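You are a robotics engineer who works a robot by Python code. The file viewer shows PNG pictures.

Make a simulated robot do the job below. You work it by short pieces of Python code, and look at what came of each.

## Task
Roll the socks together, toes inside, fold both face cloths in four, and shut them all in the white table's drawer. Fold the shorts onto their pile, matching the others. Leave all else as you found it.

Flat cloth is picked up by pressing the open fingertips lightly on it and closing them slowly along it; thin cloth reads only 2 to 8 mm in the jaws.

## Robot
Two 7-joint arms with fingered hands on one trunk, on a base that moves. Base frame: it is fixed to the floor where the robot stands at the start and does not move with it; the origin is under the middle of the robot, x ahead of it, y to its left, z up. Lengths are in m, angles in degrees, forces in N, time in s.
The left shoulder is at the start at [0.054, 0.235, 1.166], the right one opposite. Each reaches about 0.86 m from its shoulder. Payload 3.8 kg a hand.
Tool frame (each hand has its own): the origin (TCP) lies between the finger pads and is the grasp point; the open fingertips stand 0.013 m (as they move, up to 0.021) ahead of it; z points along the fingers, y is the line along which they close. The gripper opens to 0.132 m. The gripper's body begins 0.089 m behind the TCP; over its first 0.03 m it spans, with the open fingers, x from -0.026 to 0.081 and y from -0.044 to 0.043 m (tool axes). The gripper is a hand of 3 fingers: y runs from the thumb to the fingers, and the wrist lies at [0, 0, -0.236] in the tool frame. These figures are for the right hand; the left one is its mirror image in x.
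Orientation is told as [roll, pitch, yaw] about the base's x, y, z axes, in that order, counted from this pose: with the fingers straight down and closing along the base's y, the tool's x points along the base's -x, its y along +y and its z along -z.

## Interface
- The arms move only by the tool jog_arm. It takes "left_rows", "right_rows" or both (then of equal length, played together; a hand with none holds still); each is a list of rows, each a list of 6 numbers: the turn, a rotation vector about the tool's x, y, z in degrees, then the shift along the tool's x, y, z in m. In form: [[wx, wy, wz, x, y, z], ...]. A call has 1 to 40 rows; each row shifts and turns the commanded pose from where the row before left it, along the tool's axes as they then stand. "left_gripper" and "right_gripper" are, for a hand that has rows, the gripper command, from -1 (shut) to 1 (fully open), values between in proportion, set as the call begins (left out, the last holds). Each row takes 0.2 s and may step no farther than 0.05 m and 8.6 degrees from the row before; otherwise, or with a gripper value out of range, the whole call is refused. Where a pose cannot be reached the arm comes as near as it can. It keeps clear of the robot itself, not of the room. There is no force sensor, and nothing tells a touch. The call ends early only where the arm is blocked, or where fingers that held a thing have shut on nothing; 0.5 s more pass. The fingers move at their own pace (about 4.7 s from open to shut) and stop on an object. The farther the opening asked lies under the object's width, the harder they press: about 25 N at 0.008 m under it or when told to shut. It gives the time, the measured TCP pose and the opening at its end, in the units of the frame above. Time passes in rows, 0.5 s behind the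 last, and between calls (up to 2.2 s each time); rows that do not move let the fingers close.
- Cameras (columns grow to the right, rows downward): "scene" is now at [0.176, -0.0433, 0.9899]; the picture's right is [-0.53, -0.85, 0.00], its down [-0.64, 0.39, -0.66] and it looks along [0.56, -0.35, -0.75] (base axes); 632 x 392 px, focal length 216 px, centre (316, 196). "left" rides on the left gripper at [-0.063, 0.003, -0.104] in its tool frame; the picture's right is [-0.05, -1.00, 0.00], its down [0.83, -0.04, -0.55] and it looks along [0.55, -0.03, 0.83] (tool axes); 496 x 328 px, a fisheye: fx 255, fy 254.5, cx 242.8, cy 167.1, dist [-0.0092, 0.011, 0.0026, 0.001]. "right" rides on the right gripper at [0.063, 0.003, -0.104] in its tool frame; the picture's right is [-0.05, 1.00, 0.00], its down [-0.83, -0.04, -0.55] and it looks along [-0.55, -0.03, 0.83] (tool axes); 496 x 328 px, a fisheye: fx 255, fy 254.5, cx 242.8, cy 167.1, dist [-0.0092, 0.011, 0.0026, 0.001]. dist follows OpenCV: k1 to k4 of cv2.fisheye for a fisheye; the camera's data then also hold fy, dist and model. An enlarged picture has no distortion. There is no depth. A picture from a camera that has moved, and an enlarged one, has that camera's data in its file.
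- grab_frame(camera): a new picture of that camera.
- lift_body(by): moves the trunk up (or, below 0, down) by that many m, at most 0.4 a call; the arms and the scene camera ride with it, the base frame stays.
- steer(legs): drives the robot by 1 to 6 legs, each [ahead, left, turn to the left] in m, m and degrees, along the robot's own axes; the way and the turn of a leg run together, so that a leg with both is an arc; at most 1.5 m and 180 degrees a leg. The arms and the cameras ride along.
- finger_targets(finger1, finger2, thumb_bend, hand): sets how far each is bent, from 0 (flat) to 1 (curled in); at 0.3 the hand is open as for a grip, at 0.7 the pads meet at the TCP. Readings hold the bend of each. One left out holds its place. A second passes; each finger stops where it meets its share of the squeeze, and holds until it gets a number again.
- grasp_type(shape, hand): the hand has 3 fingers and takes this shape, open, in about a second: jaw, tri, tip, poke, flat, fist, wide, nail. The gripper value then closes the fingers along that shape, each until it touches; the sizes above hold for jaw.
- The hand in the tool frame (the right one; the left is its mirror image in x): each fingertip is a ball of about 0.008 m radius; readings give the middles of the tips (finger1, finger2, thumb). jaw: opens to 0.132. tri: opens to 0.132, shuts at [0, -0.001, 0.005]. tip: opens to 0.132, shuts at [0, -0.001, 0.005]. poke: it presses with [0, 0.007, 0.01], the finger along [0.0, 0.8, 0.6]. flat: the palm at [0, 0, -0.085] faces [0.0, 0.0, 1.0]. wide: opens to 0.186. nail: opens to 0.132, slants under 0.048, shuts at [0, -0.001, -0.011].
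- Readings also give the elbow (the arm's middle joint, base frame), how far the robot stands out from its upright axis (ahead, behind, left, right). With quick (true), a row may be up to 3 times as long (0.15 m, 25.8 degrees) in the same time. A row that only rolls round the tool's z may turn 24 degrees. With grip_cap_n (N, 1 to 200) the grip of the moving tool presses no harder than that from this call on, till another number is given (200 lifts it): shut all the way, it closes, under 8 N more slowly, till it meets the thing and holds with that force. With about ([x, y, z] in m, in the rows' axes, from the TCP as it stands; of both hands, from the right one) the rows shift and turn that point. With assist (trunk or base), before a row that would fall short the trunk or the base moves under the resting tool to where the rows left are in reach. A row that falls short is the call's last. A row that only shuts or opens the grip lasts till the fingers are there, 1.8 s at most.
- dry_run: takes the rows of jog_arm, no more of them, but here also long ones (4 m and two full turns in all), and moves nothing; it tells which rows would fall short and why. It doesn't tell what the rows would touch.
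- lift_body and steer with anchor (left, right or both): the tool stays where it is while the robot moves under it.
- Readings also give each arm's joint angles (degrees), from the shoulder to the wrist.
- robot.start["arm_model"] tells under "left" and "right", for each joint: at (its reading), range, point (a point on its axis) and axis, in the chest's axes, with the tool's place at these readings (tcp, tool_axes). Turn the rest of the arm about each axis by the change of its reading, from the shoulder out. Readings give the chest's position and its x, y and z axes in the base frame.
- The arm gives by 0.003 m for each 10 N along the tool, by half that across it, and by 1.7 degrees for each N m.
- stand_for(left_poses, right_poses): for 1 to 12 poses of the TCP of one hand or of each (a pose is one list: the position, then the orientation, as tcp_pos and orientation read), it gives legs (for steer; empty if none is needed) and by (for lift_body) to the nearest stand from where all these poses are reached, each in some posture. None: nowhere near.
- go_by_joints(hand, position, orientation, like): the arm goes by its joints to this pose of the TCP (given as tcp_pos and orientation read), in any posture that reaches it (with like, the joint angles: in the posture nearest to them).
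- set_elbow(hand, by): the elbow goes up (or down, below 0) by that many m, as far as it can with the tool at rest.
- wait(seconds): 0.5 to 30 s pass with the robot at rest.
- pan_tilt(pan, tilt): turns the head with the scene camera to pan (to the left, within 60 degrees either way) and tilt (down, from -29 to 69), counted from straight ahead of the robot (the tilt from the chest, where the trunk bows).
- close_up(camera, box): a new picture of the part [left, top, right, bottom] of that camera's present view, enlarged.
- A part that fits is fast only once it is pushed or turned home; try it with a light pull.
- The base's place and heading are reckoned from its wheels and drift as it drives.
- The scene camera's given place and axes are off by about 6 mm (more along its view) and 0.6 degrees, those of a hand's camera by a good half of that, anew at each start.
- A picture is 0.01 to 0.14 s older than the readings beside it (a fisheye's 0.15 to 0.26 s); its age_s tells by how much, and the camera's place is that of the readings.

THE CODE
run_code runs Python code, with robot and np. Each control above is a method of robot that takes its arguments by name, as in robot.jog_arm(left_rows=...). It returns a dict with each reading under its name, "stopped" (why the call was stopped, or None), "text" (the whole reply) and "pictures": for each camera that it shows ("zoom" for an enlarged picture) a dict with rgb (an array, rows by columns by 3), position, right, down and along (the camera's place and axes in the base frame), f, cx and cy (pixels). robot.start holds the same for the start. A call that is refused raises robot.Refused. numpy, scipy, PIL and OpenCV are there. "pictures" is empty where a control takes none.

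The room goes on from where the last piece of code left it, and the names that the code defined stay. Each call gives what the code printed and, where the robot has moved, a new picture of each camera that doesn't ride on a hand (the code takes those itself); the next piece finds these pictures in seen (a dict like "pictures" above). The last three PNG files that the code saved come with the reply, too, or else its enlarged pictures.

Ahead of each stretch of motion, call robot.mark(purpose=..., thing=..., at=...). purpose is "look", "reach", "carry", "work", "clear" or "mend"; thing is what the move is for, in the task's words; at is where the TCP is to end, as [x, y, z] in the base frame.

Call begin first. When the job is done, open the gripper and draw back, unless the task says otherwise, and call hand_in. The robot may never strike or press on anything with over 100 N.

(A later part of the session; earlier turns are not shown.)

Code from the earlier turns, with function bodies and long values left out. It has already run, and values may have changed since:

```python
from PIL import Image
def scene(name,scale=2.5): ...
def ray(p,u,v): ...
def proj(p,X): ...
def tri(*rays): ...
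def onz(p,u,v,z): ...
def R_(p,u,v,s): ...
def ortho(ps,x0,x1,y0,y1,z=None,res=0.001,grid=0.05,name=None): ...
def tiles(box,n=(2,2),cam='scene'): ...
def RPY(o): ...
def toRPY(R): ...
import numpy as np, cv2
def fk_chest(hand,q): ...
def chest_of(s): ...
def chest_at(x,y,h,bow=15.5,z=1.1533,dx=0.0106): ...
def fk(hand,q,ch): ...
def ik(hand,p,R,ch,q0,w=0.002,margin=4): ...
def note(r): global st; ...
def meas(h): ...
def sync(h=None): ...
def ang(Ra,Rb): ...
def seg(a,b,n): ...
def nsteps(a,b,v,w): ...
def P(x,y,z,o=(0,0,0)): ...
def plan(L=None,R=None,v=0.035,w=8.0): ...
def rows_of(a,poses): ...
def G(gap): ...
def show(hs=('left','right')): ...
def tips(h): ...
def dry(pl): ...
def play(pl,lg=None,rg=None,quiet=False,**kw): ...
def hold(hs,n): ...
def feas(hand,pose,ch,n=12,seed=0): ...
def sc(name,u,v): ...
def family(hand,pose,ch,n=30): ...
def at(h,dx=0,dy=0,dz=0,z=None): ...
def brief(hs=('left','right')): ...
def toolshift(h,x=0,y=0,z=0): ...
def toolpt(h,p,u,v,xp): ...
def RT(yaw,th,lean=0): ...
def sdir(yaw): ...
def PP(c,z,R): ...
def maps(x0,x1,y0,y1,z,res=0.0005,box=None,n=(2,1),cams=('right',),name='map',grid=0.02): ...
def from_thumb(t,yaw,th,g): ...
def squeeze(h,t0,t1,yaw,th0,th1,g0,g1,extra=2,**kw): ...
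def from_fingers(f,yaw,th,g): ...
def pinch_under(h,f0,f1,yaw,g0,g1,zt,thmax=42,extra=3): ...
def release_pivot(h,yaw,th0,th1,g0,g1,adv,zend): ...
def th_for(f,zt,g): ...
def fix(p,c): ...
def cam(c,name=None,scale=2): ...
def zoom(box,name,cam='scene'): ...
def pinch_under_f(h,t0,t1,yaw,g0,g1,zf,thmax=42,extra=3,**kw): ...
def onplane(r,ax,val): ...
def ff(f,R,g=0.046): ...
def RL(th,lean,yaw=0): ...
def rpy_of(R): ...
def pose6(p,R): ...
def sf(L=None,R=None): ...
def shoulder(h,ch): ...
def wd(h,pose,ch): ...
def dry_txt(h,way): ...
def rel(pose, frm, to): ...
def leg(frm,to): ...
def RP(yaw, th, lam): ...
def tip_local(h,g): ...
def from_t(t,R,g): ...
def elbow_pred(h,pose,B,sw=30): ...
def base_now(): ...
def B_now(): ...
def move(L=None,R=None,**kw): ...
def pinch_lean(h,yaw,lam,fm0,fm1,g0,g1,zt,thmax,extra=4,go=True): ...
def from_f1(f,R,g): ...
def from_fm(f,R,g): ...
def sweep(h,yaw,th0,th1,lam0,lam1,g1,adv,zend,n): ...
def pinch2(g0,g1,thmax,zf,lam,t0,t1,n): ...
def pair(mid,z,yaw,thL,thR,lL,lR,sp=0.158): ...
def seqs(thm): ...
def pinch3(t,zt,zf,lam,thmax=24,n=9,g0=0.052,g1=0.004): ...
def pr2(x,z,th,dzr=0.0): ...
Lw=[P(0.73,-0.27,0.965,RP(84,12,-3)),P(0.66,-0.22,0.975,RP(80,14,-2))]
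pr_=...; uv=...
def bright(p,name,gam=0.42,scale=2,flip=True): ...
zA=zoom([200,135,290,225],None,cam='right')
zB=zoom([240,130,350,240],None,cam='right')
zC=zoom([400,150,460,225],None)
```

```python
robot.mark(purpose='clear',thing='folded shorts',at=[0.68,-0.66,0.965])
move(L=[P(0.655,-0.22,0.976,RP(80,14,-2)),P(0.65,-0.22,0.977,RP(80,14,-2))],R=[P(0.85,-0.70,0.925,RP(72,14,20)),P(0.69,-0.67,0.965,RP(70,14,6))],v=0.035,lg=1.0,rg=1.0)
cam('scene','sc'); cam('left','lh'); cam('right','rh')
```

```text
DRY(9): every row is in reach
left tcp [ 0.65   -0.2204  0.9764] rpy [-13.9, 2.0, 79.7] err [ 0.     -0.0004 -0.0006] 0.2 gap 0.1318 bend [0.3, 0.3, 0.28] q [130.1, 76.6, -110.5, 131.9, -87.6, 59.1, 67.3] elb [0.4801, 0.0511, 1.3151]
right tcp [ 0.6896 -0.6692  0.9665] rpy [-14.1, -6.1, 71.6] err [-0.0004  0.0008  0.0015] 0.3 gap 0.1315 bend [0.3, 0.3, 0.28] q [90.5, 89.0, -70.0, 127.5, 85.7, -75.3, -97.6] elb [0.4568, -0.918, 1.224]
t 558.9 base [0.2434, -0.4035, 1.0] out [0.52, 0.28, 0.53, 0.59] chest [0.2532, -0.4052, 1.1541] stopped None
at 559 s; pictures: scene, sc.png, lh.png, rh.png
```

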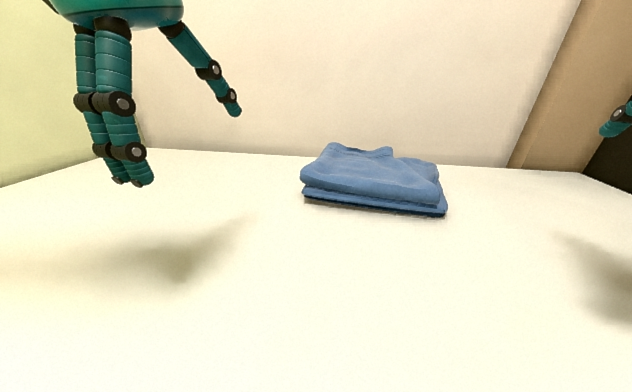

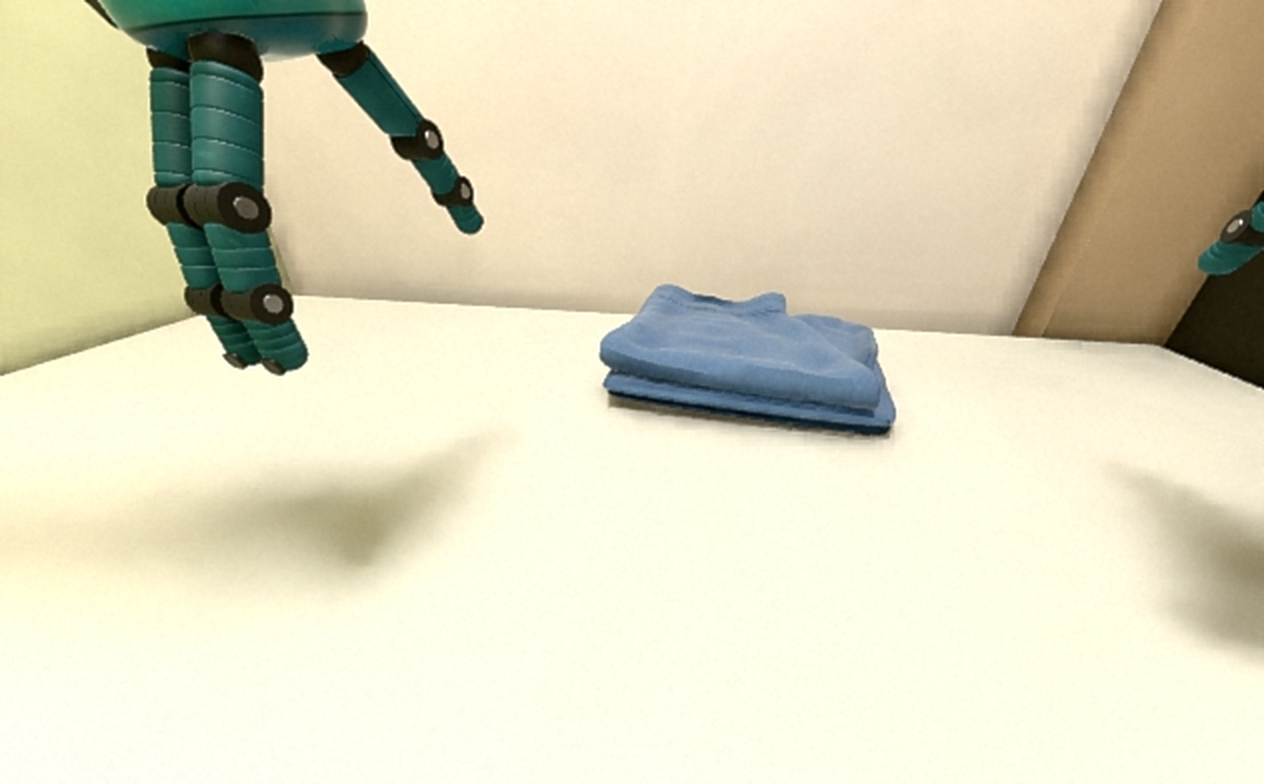

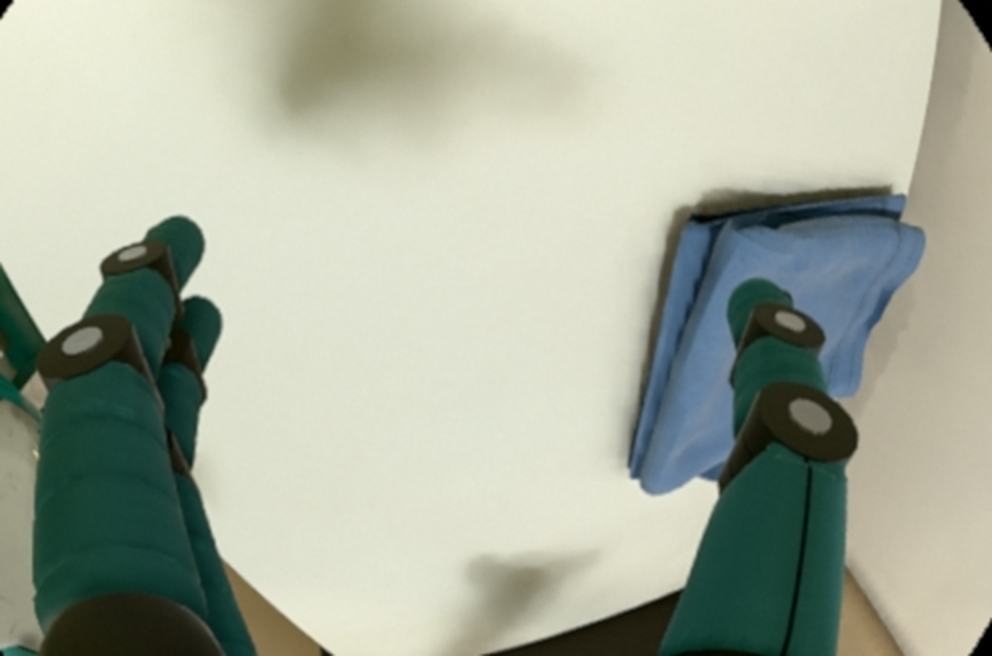

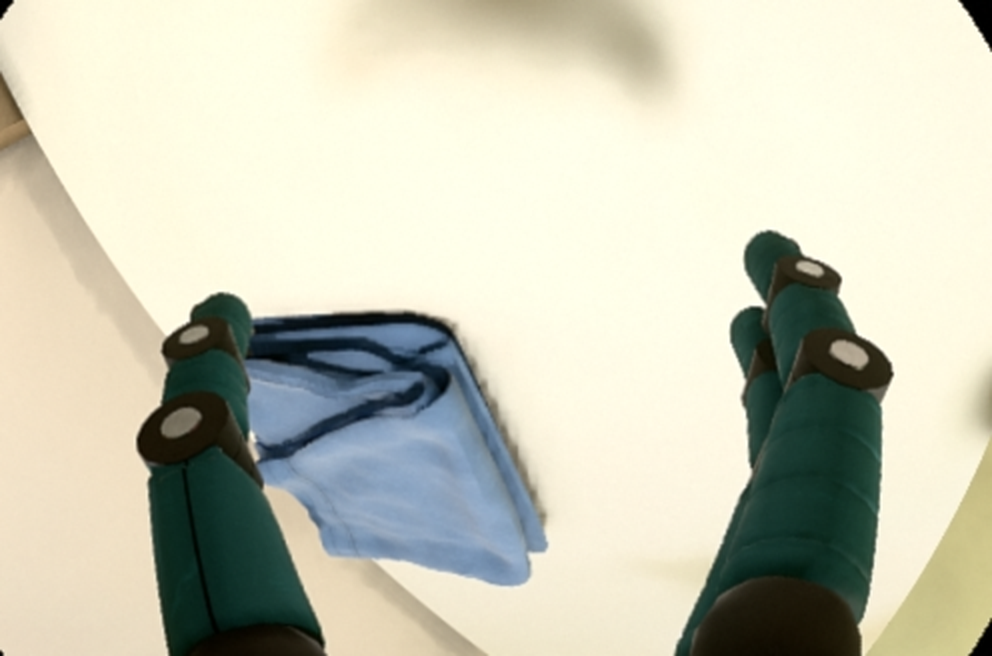

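Request:
hand_in()

```text
Handed in.
```

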